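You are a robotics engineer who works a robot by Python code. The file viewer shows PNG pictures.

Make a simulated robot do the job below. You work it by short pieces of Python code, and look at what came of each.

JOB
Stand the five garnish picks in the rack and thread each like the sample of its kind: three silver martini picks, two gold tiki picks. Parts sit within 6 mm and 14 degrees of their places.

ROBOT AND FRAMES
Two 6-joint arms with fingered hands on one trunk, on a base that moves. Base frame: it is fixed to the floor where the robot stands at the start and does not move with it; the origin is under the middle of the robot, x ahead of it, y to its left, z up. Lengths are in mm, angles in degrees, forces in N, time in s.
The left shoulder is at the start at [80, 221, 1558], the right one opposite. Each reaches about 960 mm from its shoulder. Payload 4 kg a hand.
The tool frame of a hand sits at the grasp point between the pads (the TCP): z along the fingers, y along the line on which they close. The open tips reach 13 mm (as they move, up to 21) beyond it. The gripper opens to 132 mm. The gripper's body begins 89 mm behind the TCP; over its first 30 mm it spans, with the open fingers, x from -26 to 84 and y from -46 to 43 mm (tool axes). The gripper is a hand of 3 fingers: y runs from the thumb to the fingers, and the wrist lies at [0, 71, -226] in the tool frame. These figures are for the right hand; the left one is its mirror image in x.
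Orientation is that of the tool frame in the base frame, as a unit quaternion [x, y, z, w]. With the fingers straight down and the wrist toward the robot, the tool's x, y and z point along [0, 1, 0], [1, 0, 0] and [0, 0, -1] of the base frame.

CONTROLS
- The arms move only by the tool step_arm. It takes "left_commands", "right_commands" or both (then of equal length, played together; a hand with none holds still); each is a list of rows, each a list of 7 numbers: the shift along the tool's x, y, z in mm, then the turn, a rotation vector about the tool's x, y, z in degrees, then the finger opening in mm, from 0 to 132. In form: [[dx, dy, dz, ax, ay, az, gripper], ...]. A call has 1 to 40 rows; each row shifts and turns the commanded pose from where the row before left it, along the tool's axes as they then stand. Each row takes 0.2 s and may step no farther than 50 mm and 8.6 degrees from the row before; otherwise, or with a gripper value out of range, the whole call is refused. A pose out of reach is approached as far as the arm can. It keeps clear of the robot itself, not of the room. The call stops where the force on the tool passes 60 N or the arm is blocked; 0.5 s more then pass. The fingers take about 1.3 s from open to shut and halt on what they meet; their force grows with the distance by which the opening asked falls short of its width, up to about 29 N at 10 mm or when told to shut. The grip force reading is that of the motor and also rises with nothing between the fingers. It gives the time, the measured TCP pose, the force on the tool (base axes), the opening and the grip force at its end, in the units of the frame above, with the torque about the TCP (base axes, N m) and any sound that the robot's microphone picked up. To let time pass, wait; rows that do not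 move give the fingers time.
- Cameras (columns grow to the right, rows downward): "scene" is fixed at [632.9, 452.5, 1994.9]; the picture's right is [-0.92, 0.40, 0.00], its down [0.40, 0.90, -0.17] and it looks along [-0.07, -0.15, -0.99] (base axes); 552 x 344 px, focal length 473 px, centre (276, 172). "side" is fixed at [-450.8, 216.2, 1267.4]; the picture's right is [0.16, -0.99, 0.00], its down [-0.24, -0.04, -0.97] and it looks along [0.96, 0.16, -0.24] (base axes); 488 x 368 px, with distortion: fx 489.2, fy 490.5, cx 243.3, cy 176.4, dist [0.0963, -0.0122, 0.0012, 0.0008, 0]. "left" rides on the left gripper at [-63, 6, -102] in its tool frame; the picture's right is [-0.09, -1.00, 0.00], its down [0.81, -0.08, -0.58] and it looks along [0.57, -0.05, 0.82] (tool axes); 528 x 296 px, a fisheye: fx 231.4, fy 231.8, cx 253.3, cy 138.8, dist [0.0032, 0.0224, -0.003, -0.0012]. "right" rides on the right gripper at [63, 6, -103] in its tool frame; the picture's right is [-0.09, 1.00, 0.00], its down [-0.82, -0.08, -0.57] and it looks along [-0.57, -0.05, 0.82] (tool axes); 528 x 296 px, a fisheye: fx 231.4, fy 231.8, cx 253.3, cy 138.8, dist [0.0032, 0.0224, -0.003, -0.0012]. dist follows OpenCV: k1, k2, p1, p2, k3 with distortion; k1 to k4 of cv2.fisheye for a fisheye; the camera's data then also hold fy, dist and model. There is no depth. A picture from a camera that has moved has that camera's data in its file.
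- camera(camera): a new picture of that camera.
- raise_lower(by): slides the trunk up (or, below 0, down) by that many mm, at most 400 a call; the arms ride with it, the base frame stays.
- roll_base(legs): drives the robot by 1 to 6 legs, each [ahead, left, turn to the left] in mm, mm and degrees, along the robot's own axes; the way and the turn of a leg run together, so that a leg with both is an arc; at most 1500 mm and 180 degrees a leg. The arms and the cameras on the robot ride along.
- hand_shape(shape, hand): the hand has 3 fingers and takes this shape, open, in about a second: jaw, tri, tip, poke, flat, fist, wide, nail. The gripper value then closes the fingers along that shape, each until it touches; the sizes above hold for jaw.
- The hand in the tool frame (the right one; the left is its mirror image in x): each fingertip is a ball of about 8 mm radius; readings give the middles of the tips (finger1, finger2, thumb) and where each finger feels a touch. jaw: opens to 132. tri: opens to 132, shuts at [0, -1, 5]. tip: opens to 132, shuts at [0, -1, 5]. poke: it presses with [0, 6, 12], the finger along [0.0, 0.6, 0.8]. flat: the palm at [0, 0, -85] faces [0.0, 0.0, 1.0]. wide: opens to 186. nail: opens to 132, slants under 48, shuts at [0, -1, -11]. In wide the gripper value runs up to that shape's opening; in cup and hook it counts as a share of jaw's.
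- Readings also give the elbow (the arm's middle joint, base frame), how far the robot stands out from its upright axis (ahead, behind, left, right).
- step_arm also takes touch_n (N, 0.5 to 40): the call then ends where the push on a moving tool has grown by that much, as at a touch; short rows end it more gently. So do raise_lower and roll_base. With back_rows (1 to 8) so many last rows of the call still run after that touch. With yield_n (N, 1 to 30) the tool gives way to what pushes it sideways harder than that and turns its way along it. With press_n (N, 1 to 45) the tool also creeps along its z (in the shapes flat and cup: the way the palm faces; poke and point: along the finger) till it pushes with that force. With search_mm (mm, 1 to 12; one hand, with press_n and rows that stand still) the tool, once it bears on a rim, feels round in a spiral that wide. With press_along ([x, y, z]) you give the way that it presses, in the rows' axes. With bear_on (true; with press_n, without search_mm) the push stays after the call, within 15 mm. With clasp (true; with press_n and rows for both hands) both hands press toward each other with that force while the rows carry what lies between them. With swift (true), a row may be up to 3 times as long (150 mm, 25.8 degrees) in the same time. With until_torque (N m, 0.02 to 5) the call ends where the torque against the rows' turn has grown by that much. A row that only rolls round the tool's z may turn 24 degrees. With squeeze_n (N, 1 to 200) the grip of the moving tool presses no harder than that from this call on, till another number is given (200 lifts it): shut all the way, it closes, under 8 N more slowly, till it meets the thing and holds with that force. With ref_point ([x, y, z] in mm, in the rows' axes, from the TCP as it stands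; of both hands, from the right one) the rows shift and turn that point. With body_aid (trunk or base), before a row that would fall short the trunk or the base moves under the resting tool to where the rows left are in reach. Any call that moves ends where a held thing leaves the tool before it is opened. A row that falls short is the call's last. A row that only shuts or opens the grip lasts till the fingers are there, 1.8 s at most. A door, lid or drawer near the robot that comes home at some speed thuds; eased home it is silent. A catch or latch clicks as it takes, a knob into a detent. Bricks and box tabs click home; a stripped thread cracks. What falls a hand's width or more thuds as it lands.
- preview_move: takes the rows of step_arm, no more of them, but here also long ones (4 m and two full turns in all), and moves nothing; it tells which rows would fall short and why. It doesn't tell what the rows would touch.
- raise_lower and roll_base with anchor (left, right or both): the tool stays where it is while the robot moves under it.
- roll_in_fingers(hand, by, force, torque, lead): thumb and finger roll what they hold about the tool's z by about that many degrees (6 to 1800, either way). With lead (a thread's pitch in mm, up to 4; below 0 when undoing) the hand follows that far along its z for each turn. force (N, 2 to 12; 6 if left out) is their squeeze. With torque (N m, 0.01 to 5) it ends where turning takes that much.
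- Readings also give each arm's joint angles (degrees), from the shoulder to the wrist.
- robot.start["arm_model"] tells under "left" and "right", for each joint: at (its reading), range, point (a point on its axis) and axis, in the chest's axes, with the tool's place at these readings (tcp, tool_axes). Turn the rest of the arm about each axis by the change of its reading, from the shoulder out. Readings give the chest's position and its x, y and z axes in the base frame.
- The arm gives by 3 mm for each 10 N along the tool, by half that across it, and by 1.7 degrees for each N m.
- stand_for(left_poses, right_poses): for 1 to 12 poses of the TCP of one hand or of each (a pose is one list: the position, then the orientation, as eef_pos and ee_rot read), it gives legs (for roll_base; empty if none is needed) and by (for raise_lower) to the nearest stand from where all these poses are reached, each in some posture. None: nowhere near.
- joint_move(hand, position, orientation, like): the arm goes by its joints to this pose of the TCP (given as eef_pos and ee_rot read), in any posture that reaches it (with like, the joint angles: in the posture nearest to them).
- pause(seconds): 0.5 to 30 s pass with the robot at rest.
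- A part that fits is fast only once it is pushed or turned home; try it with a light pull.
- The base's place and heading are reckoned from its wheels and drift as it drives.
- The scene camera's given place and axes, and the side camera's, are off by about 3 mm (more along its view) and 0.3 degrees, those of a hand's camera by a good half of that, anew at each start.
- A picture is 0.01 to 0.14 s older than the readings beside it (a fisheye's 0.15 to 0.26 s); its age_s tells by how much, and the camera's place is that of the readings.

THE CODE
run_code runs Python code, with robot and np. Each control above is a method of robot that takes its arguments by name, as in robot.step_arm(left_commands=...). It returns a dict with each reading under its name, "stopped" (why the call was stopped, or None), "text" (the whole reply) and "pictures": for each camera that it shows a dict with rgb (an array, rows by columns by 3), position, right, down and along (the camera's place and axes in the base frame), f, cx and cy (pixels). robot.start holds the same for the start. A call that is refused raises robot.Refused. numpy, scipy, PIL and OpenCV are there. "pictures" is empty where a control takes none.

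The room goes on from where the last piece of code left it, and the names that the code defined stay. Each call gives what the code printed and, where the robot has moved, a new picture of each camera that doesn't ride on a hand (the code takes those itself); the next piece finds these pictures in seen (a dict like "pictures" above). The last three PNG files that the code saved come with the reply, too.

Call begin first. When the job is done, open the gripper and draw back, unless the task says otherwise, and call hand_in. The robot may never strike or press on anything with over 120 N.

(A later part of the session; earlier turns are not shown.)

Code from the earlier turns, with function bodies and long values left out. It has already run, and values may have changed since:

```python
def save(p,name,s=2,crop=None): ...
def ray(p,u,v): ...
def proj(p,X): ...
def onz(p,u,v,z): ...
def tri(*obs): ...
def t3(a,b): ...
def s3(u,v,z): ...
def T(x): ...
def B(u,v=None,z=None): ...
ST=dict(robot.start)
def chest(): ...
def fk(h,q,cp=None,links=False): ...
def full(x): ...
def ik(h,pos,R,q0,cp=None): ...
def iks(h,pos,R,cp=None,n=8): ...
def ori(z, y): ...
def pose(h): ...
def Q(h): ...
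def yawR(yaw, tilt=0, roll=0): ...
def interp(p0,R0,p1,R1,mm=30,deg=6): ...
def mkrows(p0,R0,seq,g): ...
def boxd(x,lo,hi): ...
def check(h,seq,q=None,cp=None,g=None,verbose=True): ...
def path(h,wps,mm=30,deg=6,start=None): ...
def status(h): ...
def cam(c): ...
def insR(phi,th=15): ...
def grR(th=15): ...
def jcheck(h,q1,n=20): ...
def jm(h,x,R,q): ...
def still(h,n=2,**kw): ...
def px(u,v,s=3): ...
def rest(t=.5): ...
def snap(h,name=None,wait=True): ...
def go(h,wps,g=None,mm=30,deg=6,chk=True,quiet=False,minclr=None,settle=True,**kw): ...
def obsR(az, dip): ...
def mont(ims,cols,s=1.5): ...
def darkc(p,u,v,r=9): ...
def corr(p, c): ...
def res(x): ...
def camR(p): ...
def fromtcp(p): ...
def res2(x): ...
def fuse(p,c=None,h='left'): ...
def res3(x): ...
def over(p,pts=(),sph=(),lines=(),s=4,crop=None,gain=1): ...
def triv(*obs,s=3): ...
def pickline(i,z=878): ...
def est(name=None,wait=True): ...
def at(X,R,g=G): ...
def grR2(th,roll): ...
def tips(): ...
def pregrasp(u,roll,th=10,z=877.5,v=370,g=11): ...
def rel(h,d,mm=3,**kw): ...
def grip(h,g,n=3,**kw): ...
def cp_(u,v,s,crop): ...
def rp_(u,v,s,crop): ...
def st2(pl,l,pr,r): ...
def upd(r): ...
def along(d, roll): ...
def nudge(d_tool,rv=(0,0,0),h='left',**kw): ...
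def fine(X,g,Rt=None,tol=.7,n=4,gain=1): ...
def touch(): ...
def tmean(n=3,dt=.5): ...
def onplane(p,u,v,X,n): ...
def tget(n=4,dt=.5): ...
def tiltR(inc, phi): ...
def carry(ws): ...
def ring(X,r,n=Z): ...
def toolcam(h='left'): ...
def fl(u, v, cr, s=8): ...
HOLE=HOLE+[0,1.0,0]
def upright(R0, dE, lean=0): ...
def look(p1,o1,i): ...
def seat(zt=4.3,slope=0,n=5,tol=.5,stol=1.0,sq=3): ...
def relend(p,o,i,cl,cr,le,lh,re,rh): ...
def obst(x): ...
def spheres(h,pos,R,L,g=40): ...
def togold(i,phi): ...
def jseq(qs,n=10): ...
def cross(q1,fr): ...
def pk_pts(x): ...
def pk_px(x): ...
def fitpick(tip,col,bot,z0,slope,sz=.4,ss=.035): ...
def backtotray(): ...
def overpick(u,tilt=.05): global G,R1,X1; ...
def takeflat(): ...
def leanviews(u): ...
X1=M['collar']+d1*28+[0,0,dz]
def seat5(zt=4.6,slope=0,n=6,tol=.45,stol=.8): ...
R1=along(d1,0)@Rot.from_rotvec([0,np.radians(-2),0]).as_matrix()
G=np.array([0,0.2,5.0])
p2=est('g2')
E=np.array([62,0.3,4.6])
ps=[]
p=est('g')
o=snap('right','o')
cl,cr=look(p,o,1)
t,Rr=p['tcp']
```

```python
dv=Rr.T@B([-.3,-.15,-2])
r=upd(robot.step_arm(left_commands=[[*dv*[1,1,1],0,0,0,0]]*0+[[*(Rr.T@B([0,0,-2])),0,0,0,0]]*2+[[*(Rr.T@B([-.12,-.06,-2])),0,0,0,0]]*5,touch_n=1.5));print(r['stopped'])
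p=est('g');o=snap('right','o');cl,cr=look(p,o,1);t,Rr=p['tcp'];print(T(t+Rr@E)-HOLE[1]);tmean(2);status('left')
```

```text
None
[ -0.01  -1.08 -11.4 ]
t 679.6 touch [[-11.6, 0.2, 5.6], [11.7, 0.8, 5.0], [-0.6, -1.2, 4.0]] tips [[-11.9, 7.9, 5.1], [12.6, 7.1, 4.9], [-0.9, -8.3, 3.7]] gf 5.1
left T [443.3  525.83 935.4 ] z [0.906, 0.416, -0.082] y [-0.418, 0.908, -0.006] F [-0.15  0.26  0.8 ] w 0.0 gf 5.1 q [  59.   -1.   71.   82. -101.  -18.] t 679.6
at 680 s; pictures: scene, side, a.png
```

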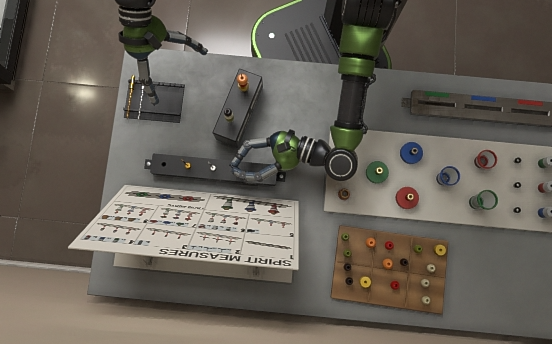

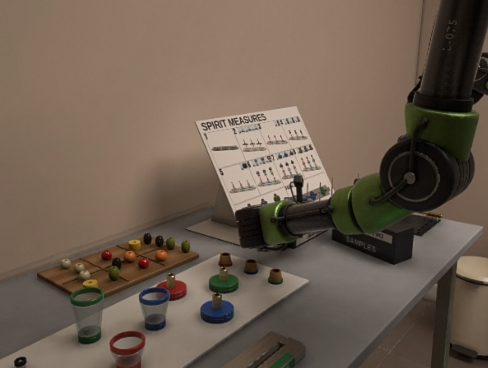

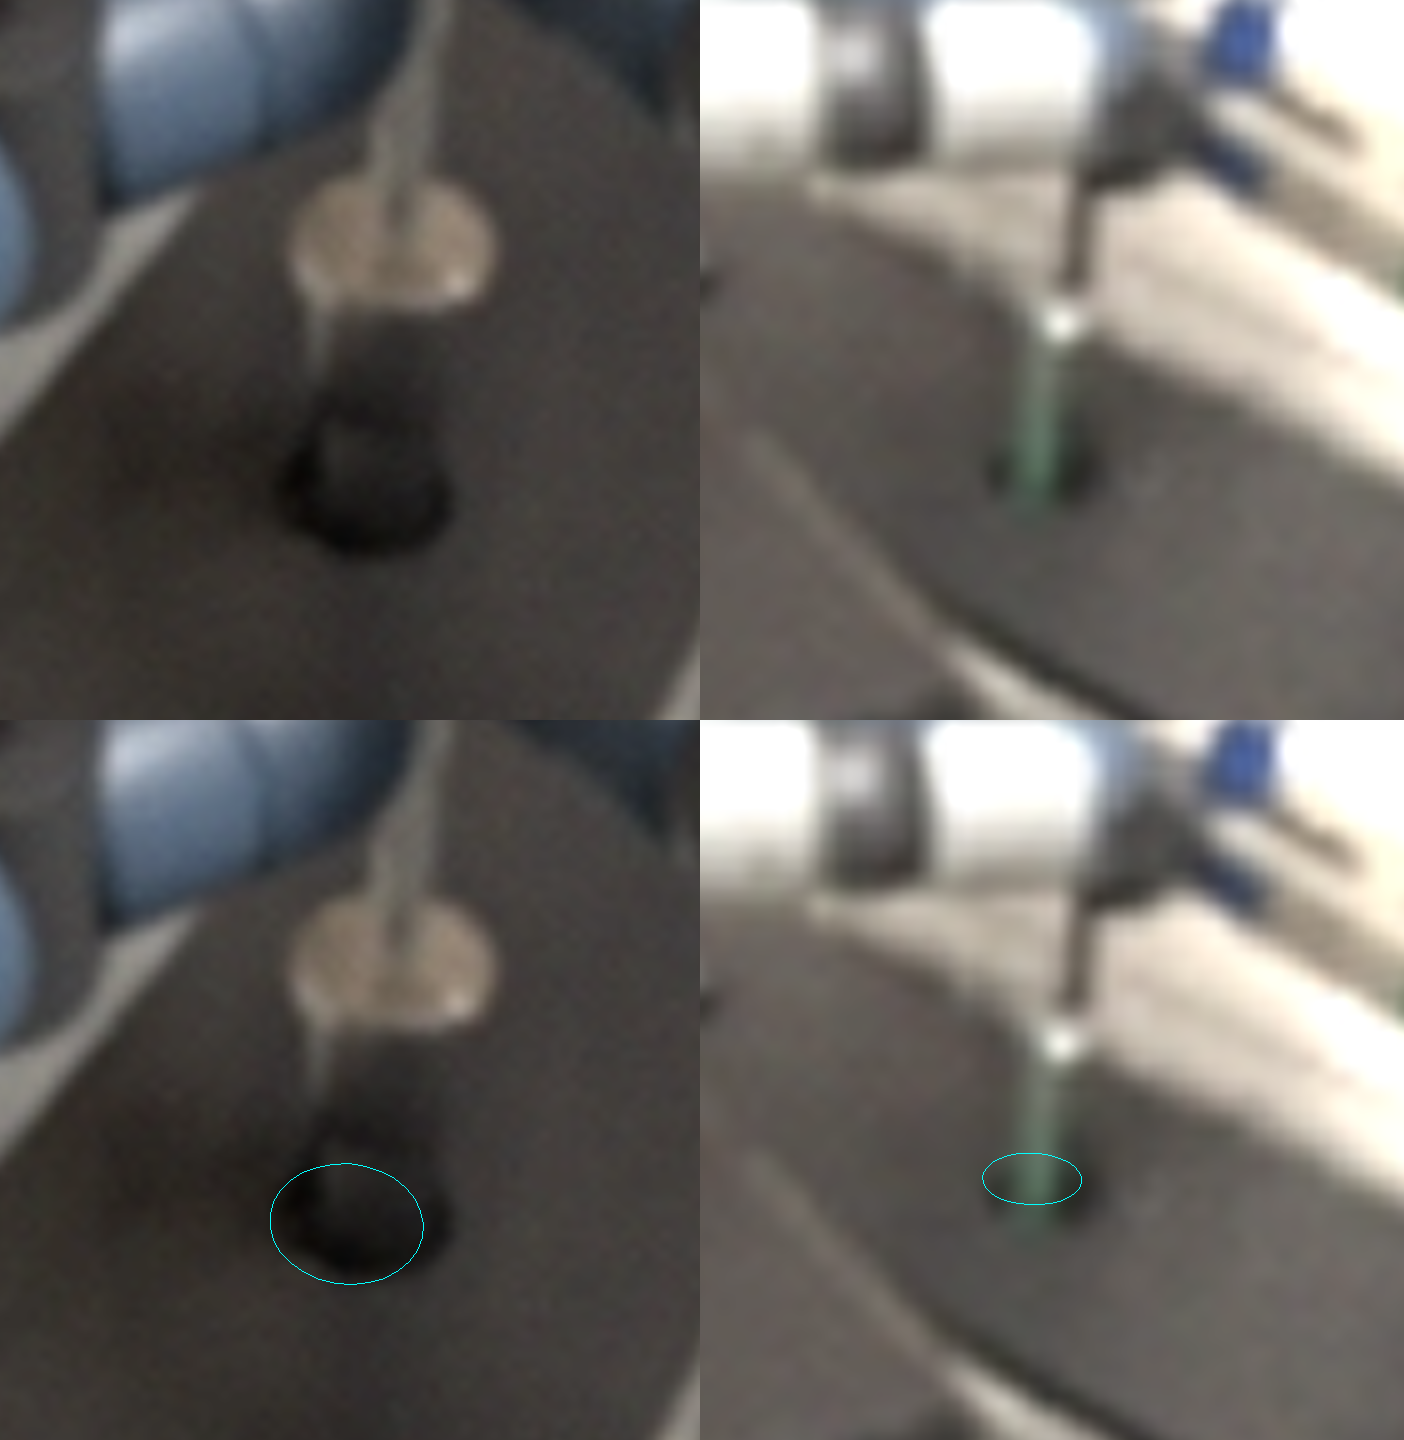

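```python
r=upd(robot.step_arm(left_commands=[[*(Rr.T@B([-.1,-.05,-1])),0,0,0,0]]*2,touch_n=1.5));print(r['stopped'])
grip('left',6,3);rest();grip('left',24,3)
p=est('g');o=snap('right','o');cl,cr=look(p,o,1)
save(np.hstack([over(p,s=4,crop=(170,0,340,230),gain=1.6),over(o,s=8,crop=(160,75,275,190),gain=1.6)[::-1,::-1]]),'b.png',1)
```

```text
None
at 684 s; pictures: scene, side, a.png, b.png
```

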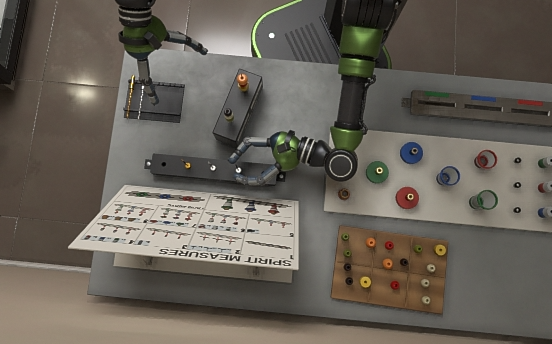

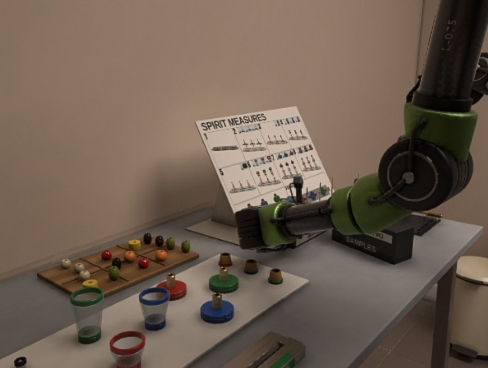

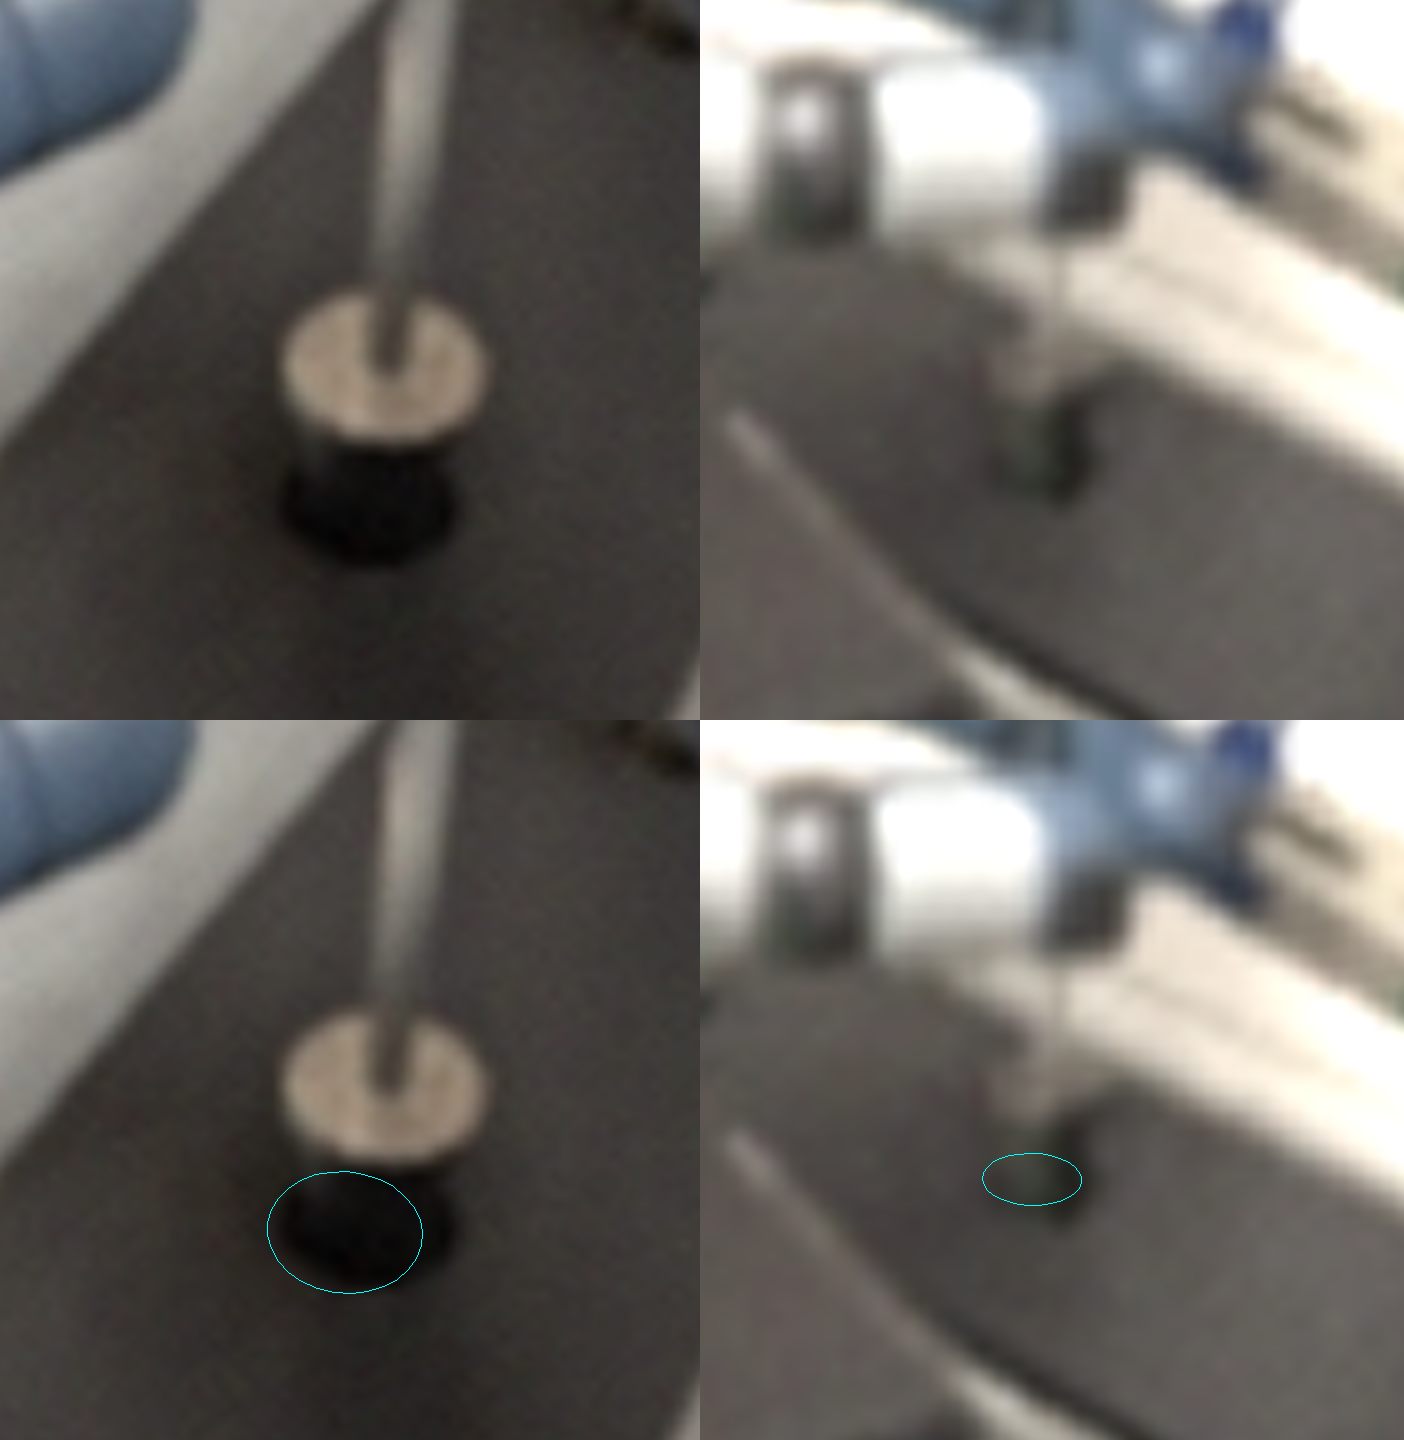

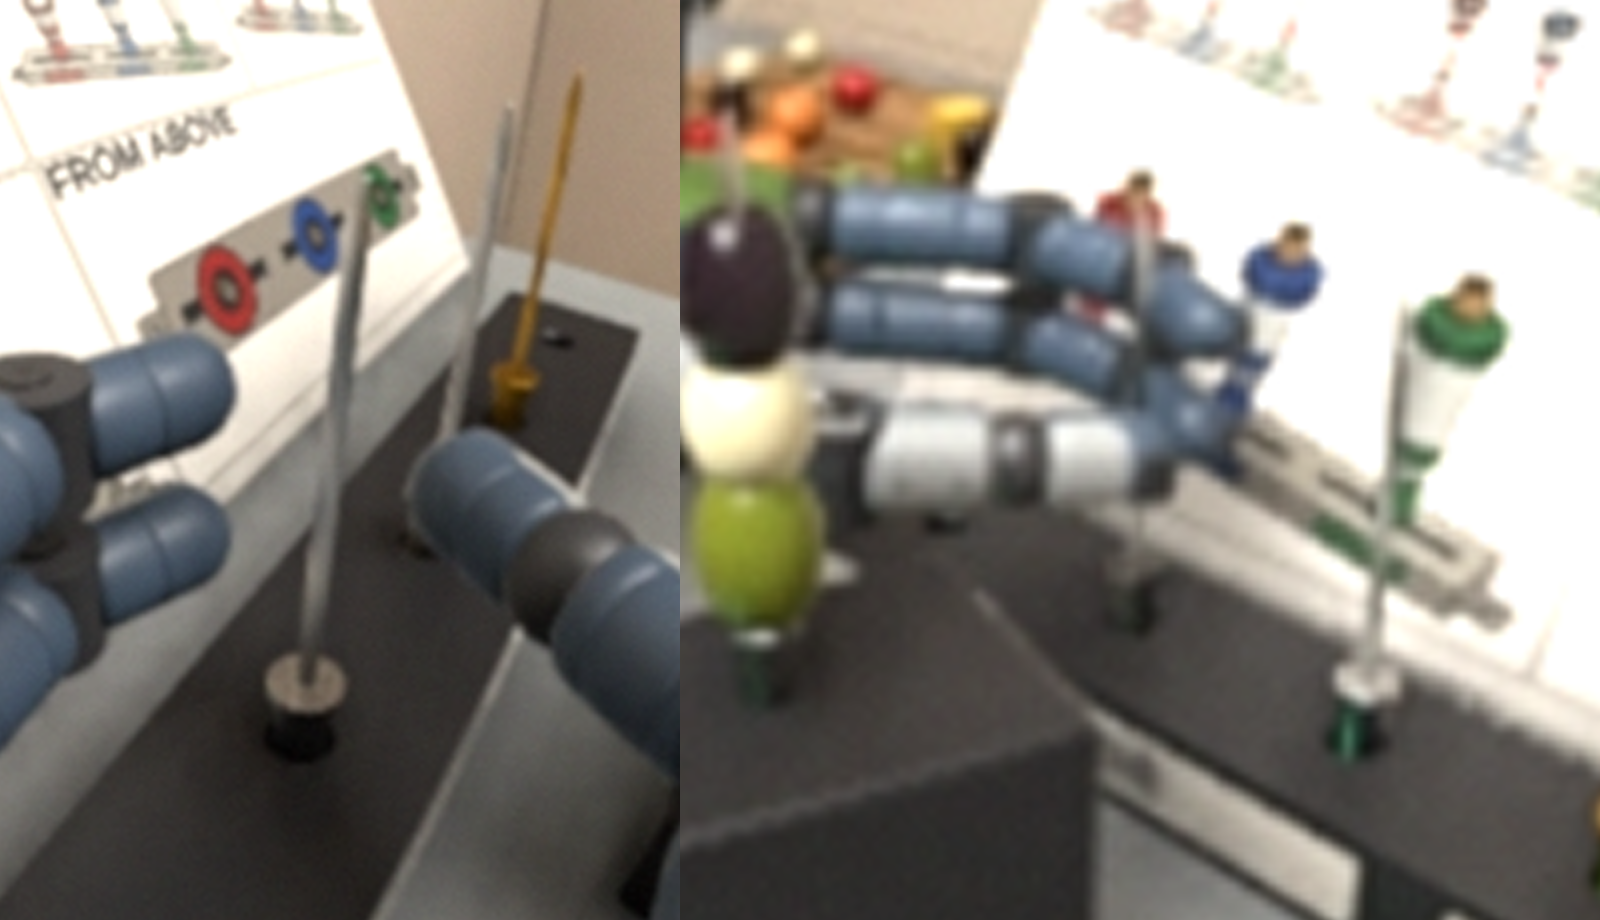

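```python
r=upd(robot.step_arm(left_commands=[[-4,0,-5,0,0,0,24]]*3+[[-12,0,-3,0,0,0,24]]*4));print(r['stopped']);rest()
FILLED=[1,2,3]
go('right',[((760,230,1060),obsR(135,58)),((860,240,1020),obsR(135,55))],minclr=10)
go('left',[((420,518,1045),tiltR(85,24)),((470,530,1045),tiltR(85,20)),((610,545,1045),tiltR(70,22)),((700,470,1020),tiltR(60,40))],minclr=10)
p=overpick(700.5)
```

```text
None
right T [ 859.71  241.32 1021.7 ] z [-0.403, 0.404, -0.821] y [-0.709, -0.705, 0.001] F [ 0.  0. -1.] w 132.0 gf 0.1 q [  -5.   35.   63. -142.   62.   -5.] t 690.1
left T [ 700.07  469.47 1018.5 ] z [0.666, 0.555, -0.499] y [-0.639, 0.769, 0.002] F [ 0.77 -0.15 -0.5 ] w 23.0 gf 0.0 q [  9.   1.  99.  52. -53.  54.] t 693.8
left T [700.82 369.69 918.7 ] z [0.003, 0.052, -0.999] y [-1.0, -0.003, -0.003] F [-0.09 -1.08 -0.2 ] w 13.3 gf 0.1 q [ -4.  15.  84.  16. -61. 151.] t 698.2
 err [-1.09 -0.11  0.04] [ 0.38 -0.02 -0.08]
 err [-0.64  0.36 -0.08] [-0.1   0.01 -0.14]
13.3
at 703 s; pictures: scene, side, a.png
```

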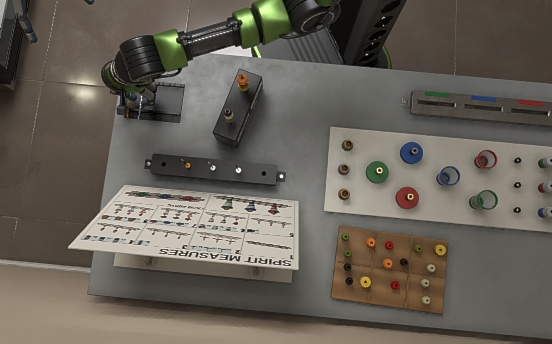

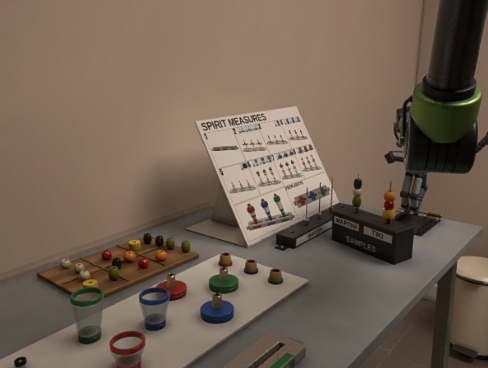

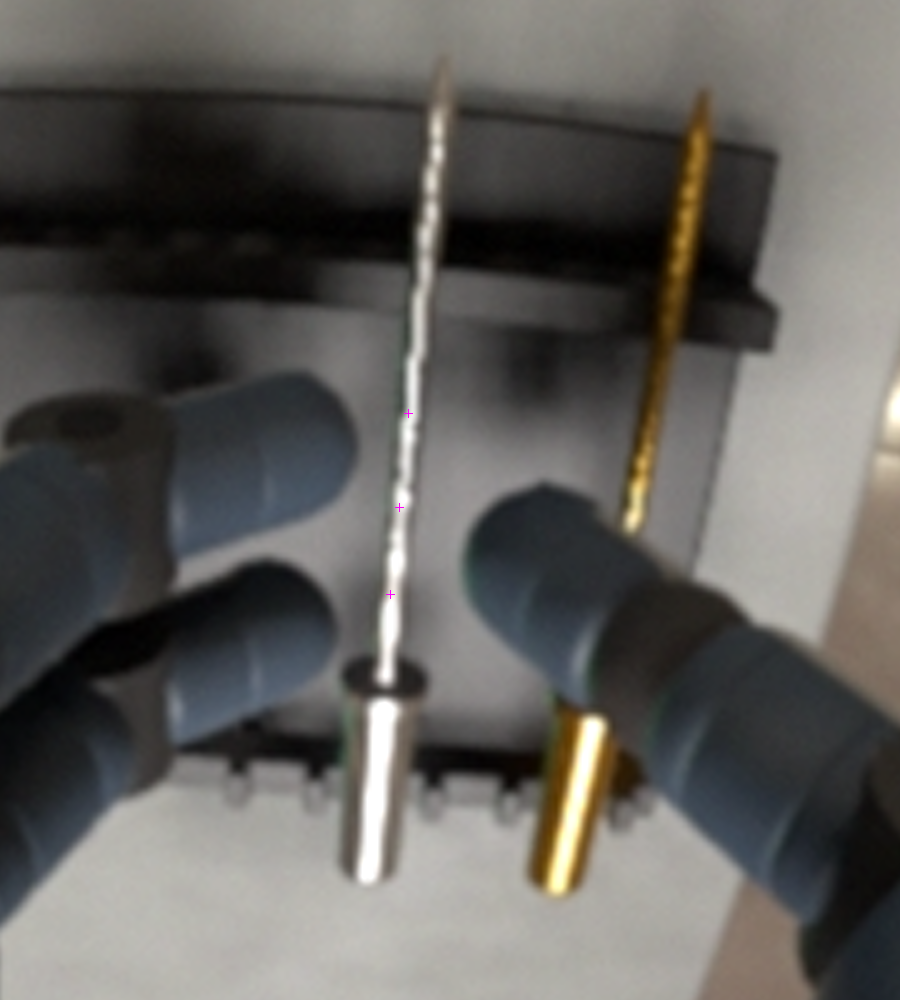

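```python
go('left',[(at(X1,R1,G),R1)],mm=3,quiet=True,touch_n=3);p0=est('g');t,Rr=p0['tcp'];print(Rr.T@(B(X1)-t));touch()
grip('left',6,2,squeeze_n=3)
a=seat5(zt=4.65,slope=0)
print(a)
p1=est('g1');status('left')
save(np.hstack([over(q,s=5,crop=(190,10,310,220),gain=1.4) for q in(p0,p1)]),'a.png',1)
```

```text
[ 1.08 -0.45  5.12]
t 705.4 w 13.3 gf 0.1 tips [[-12.5, 13.4, 5.1], [11.3, 14.2, 5.0], [0.1, -15.4, 3.4]] touch None
z 5.78 slope -0.98 [[-10.8, 1.2, 6.0], [12.0, 1.1, 5.0], [0.2, -1.7, 6.0]]
z 5.04 slope 0.22 [[-11.3, 1.1, 4.9], [11.8, 1.0, 5.1], [0.2, -2.0, 5.1]]
[[-11.32   1.06   4.88]
 [ 11.76   0.98   5.1 ]
 [  0.18  -2.     5.1 ]]
left T [700.17 371.49 882.33] z [0.002, 0.024, -1.0] y [-1.0, -0.006, -0.002] F [ 0.59 -1.27  0.3 ] w 0.3 gf 4.8 q [ -3.  15.  77.  18. -56. 148.] t 719.1
at 719 s; pictures: scene, side, a.png
```

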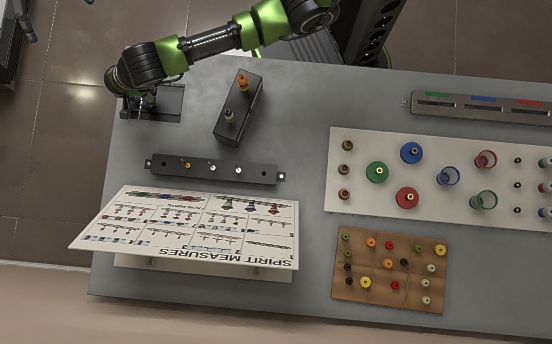

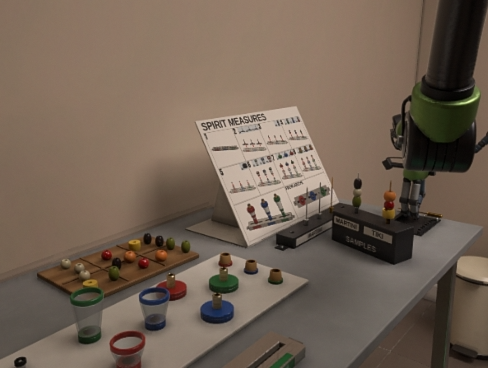

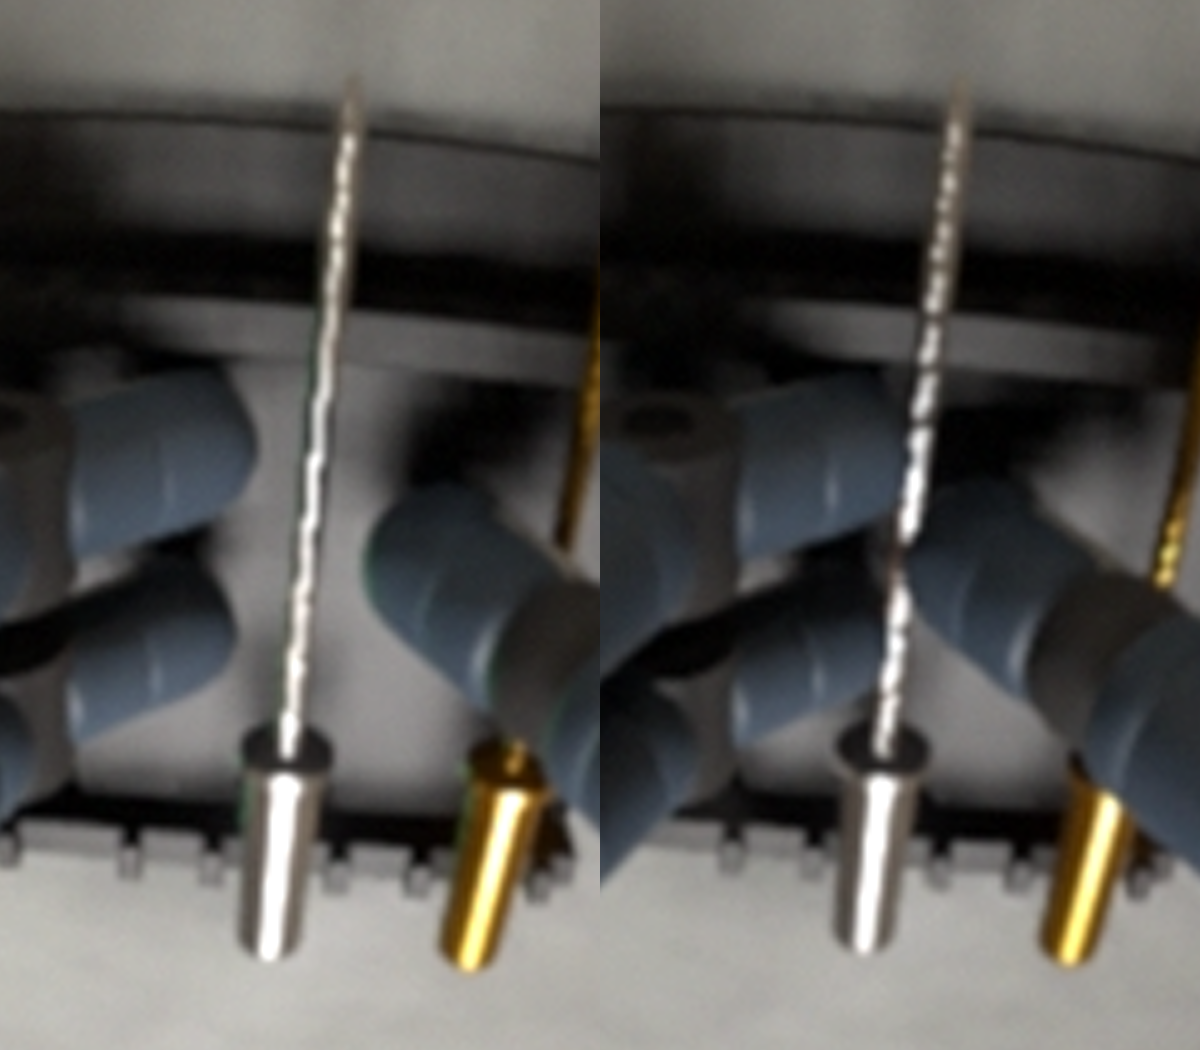

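```python
rel('left',(0,0,4),mm=1);tmean(4);tmean(4);tmean(4)
p2=est('g2');save(np.hstack([over(q,s=5,crop=(190,10,310,220),gain=1.4) for q in(p1,p2)]),'a.png',1);status('left')
```

```text
t 722.8 touch [[-11.0, 1.4, 5.2], [12.3, 1.0, 5.2], [0.1, -1.9, 5.2]] tips [[-11.1, 7.2, 5.3], [12.1, 7.3, 5.0], [0.1, -9.4, 4.1]] gf 5.0
t 724.8 touch [[-12.2, 1.8, 4.9], [11.0, 1.0, 4.8], [0.1, -1.3, 5.3]] tips [[-12.0, 8.4, 6.3], [12.1, 7.3, 5.0], [0.5, -7.6, 4.6]] gf 5.2
t 726.8 touch [[-10.9, 0.8, 5.2], [12.2, 0.8, 4.9], [-0.3, -2.2, 4.9]] tips [[-11.3, 7.0, 5.9], [12.1, 7.3, 5.0], [0.5, -7.6, 4.6]] gf 5.1
left T [700.5  371.03 885.14] z [0.002, 0.024, -1.0] y [-1.0, -0.004, -0.002] F [ 0.35 -0.84 -0.7 ] w 0.3 gf 4.6 q [ -3.  15.  78.  18. -56. 149.] t 727.4
at 727 s; pictures: scene, side, a.png
```

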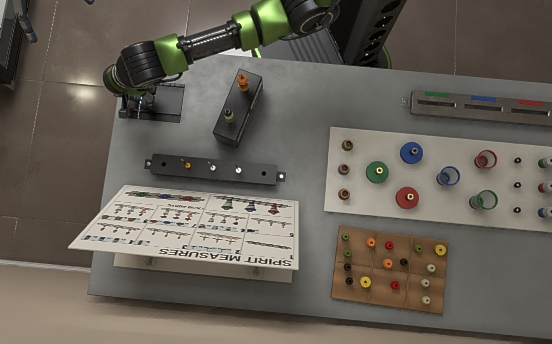

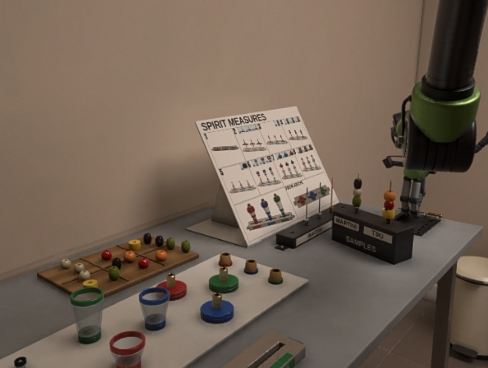

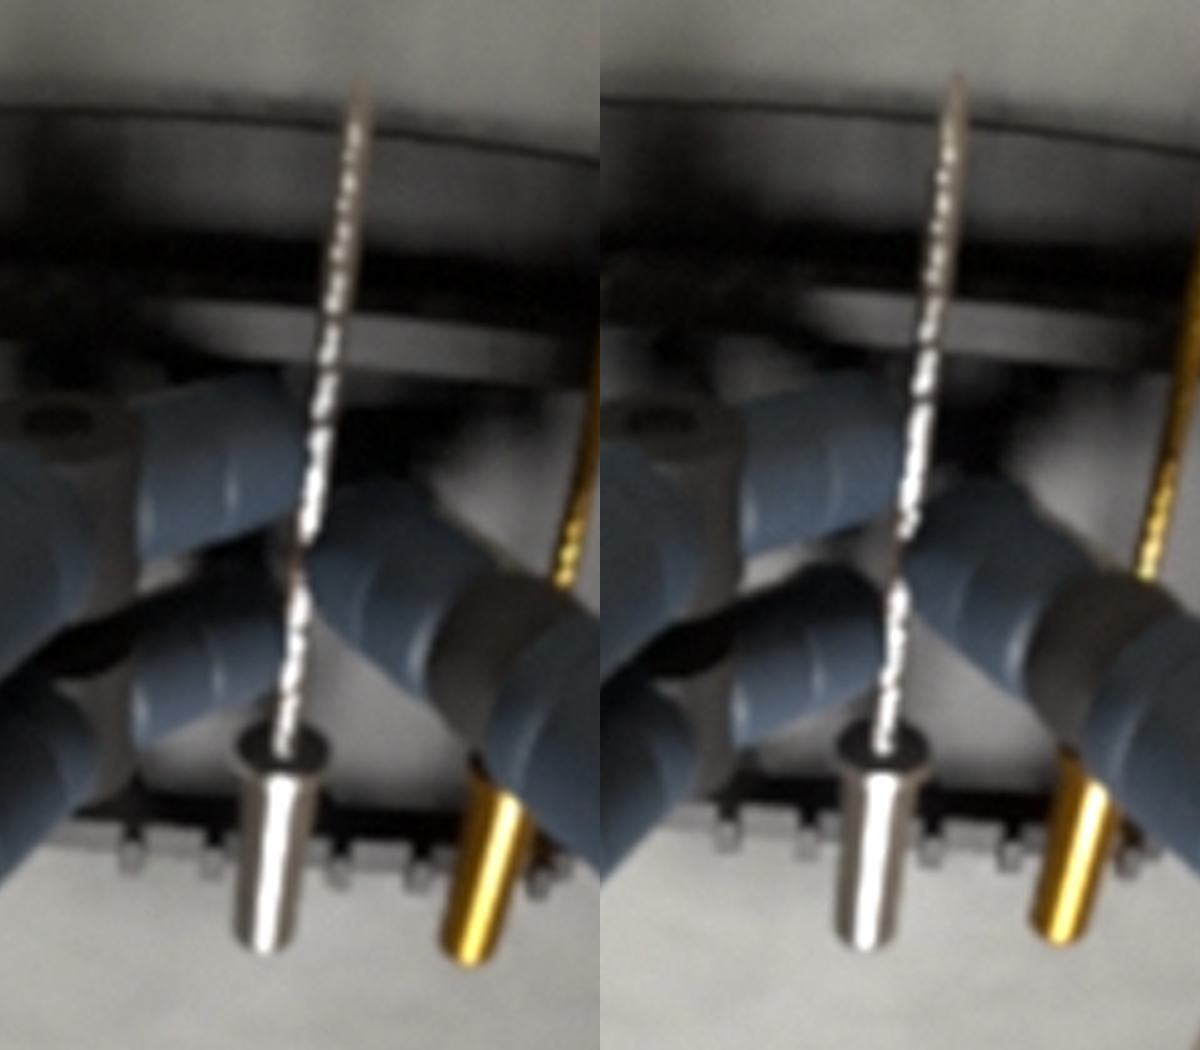

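```python
rel('left',(0,0,10),mm=2);tmean(3);rel('left',(0,0,20),mm=4);tmean(3)
ws=[((680,375,945),tiltR(14,84)),((630,400,975),tiltR(38,70)),((635,485,1020),tiltR(48,40)),((610,545,1050),tiltR(70,22)),((470,548,1052),tiltR(80,22)),((385,535,1050),tiltR(86,35)),((383,527,975),tiltR(87,55))]
e,best,qe=check('left',path('left',ws+[((383,527,930),None)]))
carry(ws)
go('right',[((760,230,1050),obsR(135,58)),((585,350,1030),obsR(146,60))],minclr=10)
R2=tiltR(87,55)
go('left',[(at(HOLE[0]+[0.5,-1,5],R2,E),R2)],mm=5,quiet=True);tmean(3)
p=est('g');o=snap('right','o');cl,cr=look(p,o,0);print(cl,cr);t,Rr=p['tcp'];print(T(t+Rr@E)-HOLE[0])
save(o['rgb'][::-1,::-1],'b.png',2)
```

```text
t 730.8 touch [[-11.0, 0.8, 5.0], [12.0, 2.4, 5.1], [-0.2, -0.8, 5.1]] tips [[-12.2, 6.9, 6.1], [12.0, 8.4, 6.6], [0.5, -7.6, 4.6]] gf 5.5
t 734.2 touch [[-11.1, 1.1, 5.0], [11.8, 1.7, 5.2], [-0.2, -1.7, 4.7]] tips [[-12.2, 6.9, 6.1], [12.3, 6.9, 5.9], [0.4, -8.8, 5.0]] gf 4.9
ikerr 0.0 {'table': 28, 'wall': 261, 'sign': 55, 'box': 43, 'smp': 58, 'mat': 14, 'picks': 38, 'tray': 28, 'rack': 23} 
 qend [ 61. -16.  82.  94. -75. -22.] min [  -6.  -19.   82.    7. -102.  -22.] max [ 68.  14. 109.  94. -51. 149.] maxstep 11.0
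[679.85 376.62 945.  ] [5.  5.1 4.8]
[630.73 398.95 974.1 ] [4.6 5.2 5.1]
[ 633.7   485.59 1020.4 ] [5.  3.9 5.3]
[ 609.78  543.78 1049.  ] [5.3 5.1 5.1]
[ 471.05  549.85 1052.2 ] [5.6 5.  4. ]
[ 384.71  534.48 1049.1 ] [4.6 4.7 3.7]
[383.14 525.96 975.5 ] [4.9 5.4 4. ]
right T [ 584.15  349.68 1031.8 ] z [-0.417, 0.28, -0.864] y [-0.555, -0.832, -0.002] F [ 0.28  0.73 -0.8 ] w 132.0 gf 0.0 q [ -34.   22.   87. -160.   64.   17.] t 766.5
t 770.5 touch [[-12.1, 1.0, 5.0], [11.3, 1.3, 5.3], [0.1, -2.2, 4.6]] tips [[-11.9, 7.3, 4.7], [12.1, 7.2, 5.3], [0.2, -8.5, 3.7]] gf 5.6
(202, 152, 272, 224) (220, 107, 264, 152)
[ 2.32 -1.77  4.4 ]
at 771 s; pictures: scene, side, a.png, b.png
```

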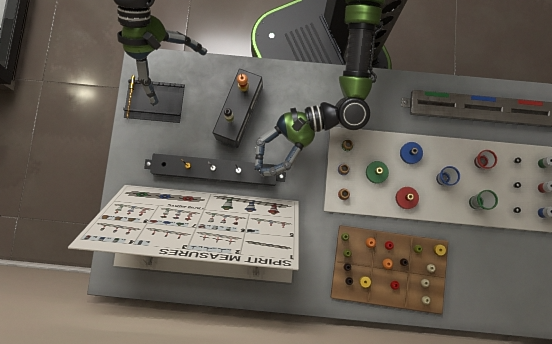

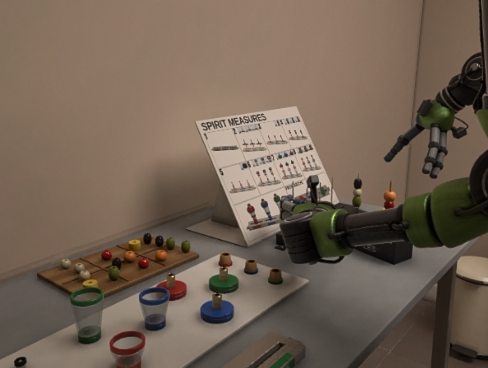

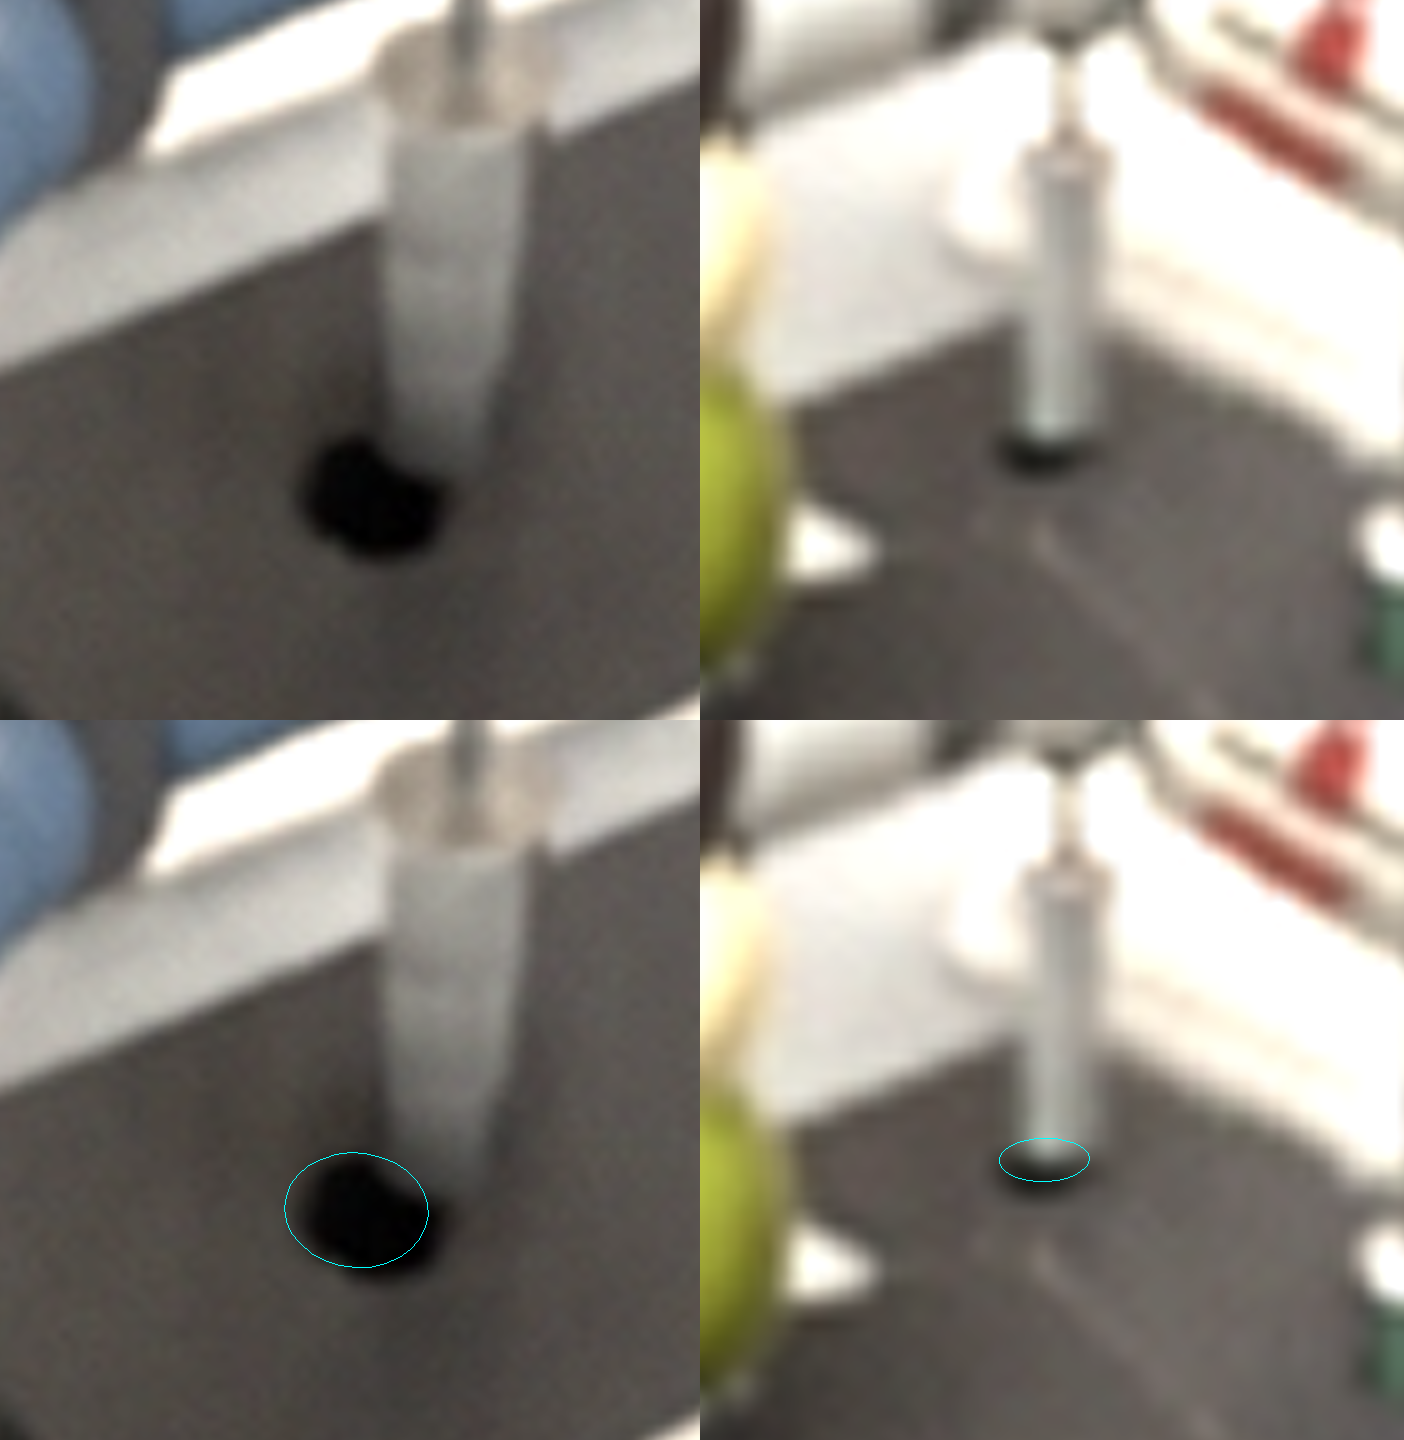

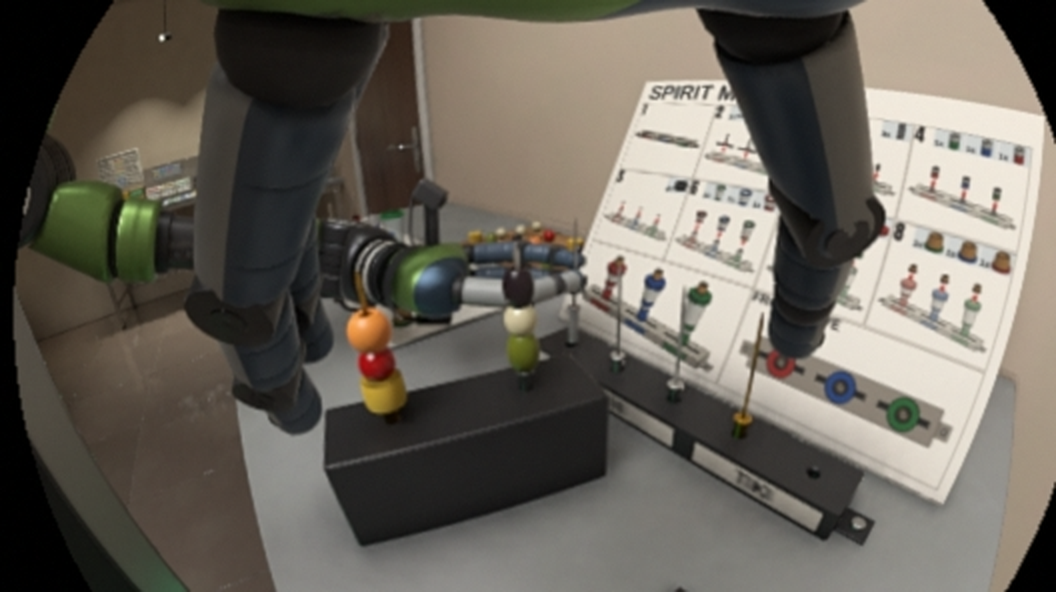

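```python
d=relend(p,o,0,cl,cr,(436,432),(376,498),(1053,425),(1043,452))
nudge(Rr.T@B([-d[0]*.85,-d[1]*.85,-1.5]));rest();rest(1)
p=est('g');o=snap('right','o');cl,cr=look(p,o,0);t,Rr=p['tcp'];print(T(t+Rr@E)-HOLE[0]);tmean(2)
```

```text
end-hole [ 4.   -1.28  5.91] [0.49 0.49]
[-2.15 -0.21  5.29]
t 775.6 touch [[-11.7, 1.0, 4.8], [11.5, 1.3, 4.8], [0.5, -2.3, 4.3]] tips [[-11.9, 7.3, 4.7], [12.1, 7.2, 5.3], [0.2, -8.5, 3.7]] gf 5.0
at 776 s; pictures: scene, side, a.png
```

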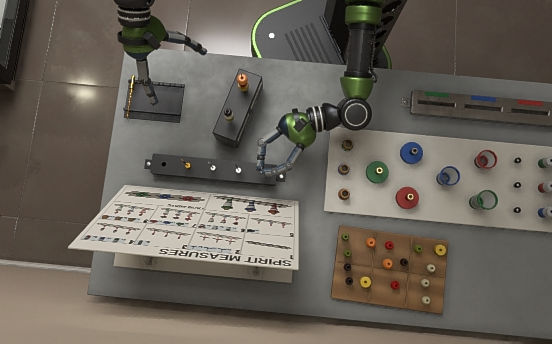

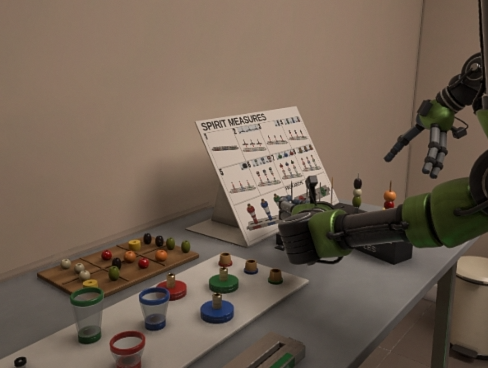

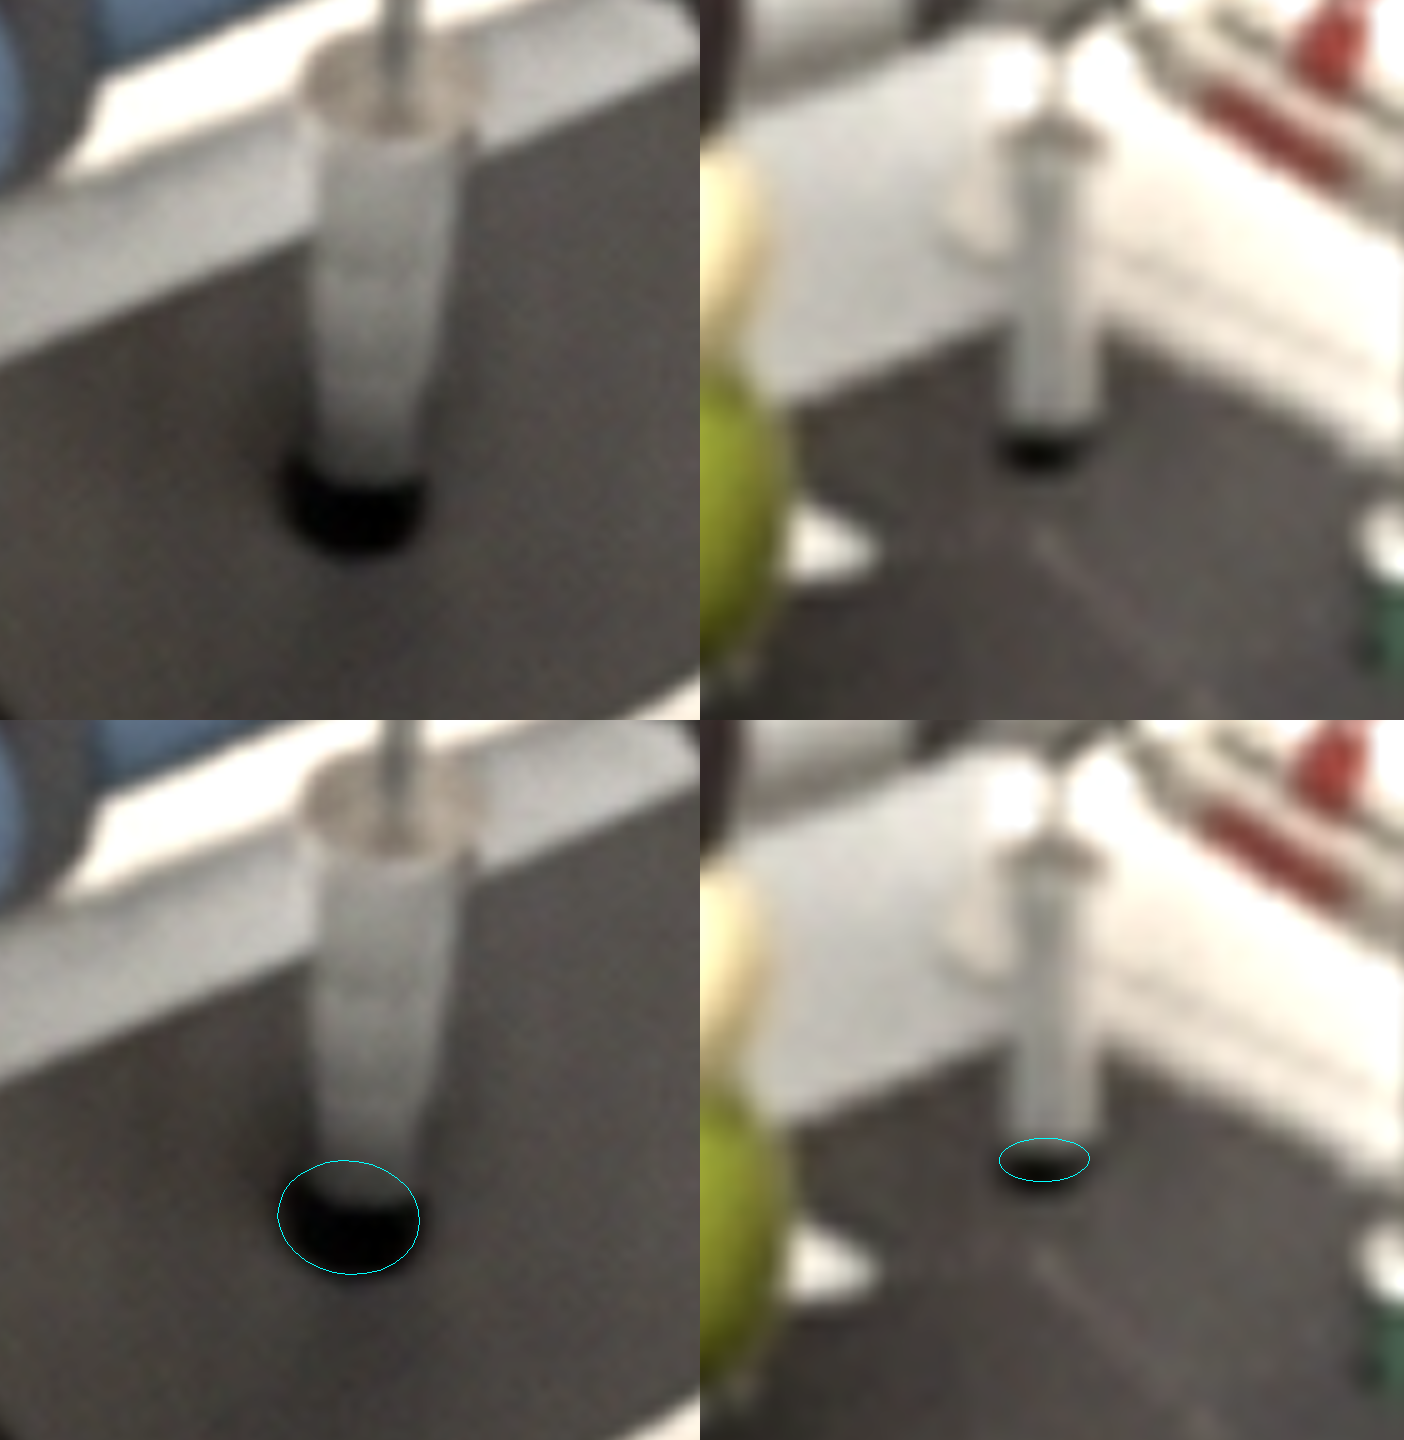

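```python
d=relend(p,o,0,cl,cr,(365,440),(353,497),(1053,415),(1043,452))
nudge(Rr.T@B([-d[0]*.7,-d[1]*.7,-3]));rest();rest(.5)
p=est('g');o=snap('right','o');cl,cr=look(p,o,0);t,Rr=p['tcp'];print(T(t+Rr@E)-HOLE[0])
```

```text
end-hole [1.18 0.79 5.05] [0.11 0.11]
[-2.21 -0.52  0.71]
at 778 s; pictures: scene, side, a.png
```

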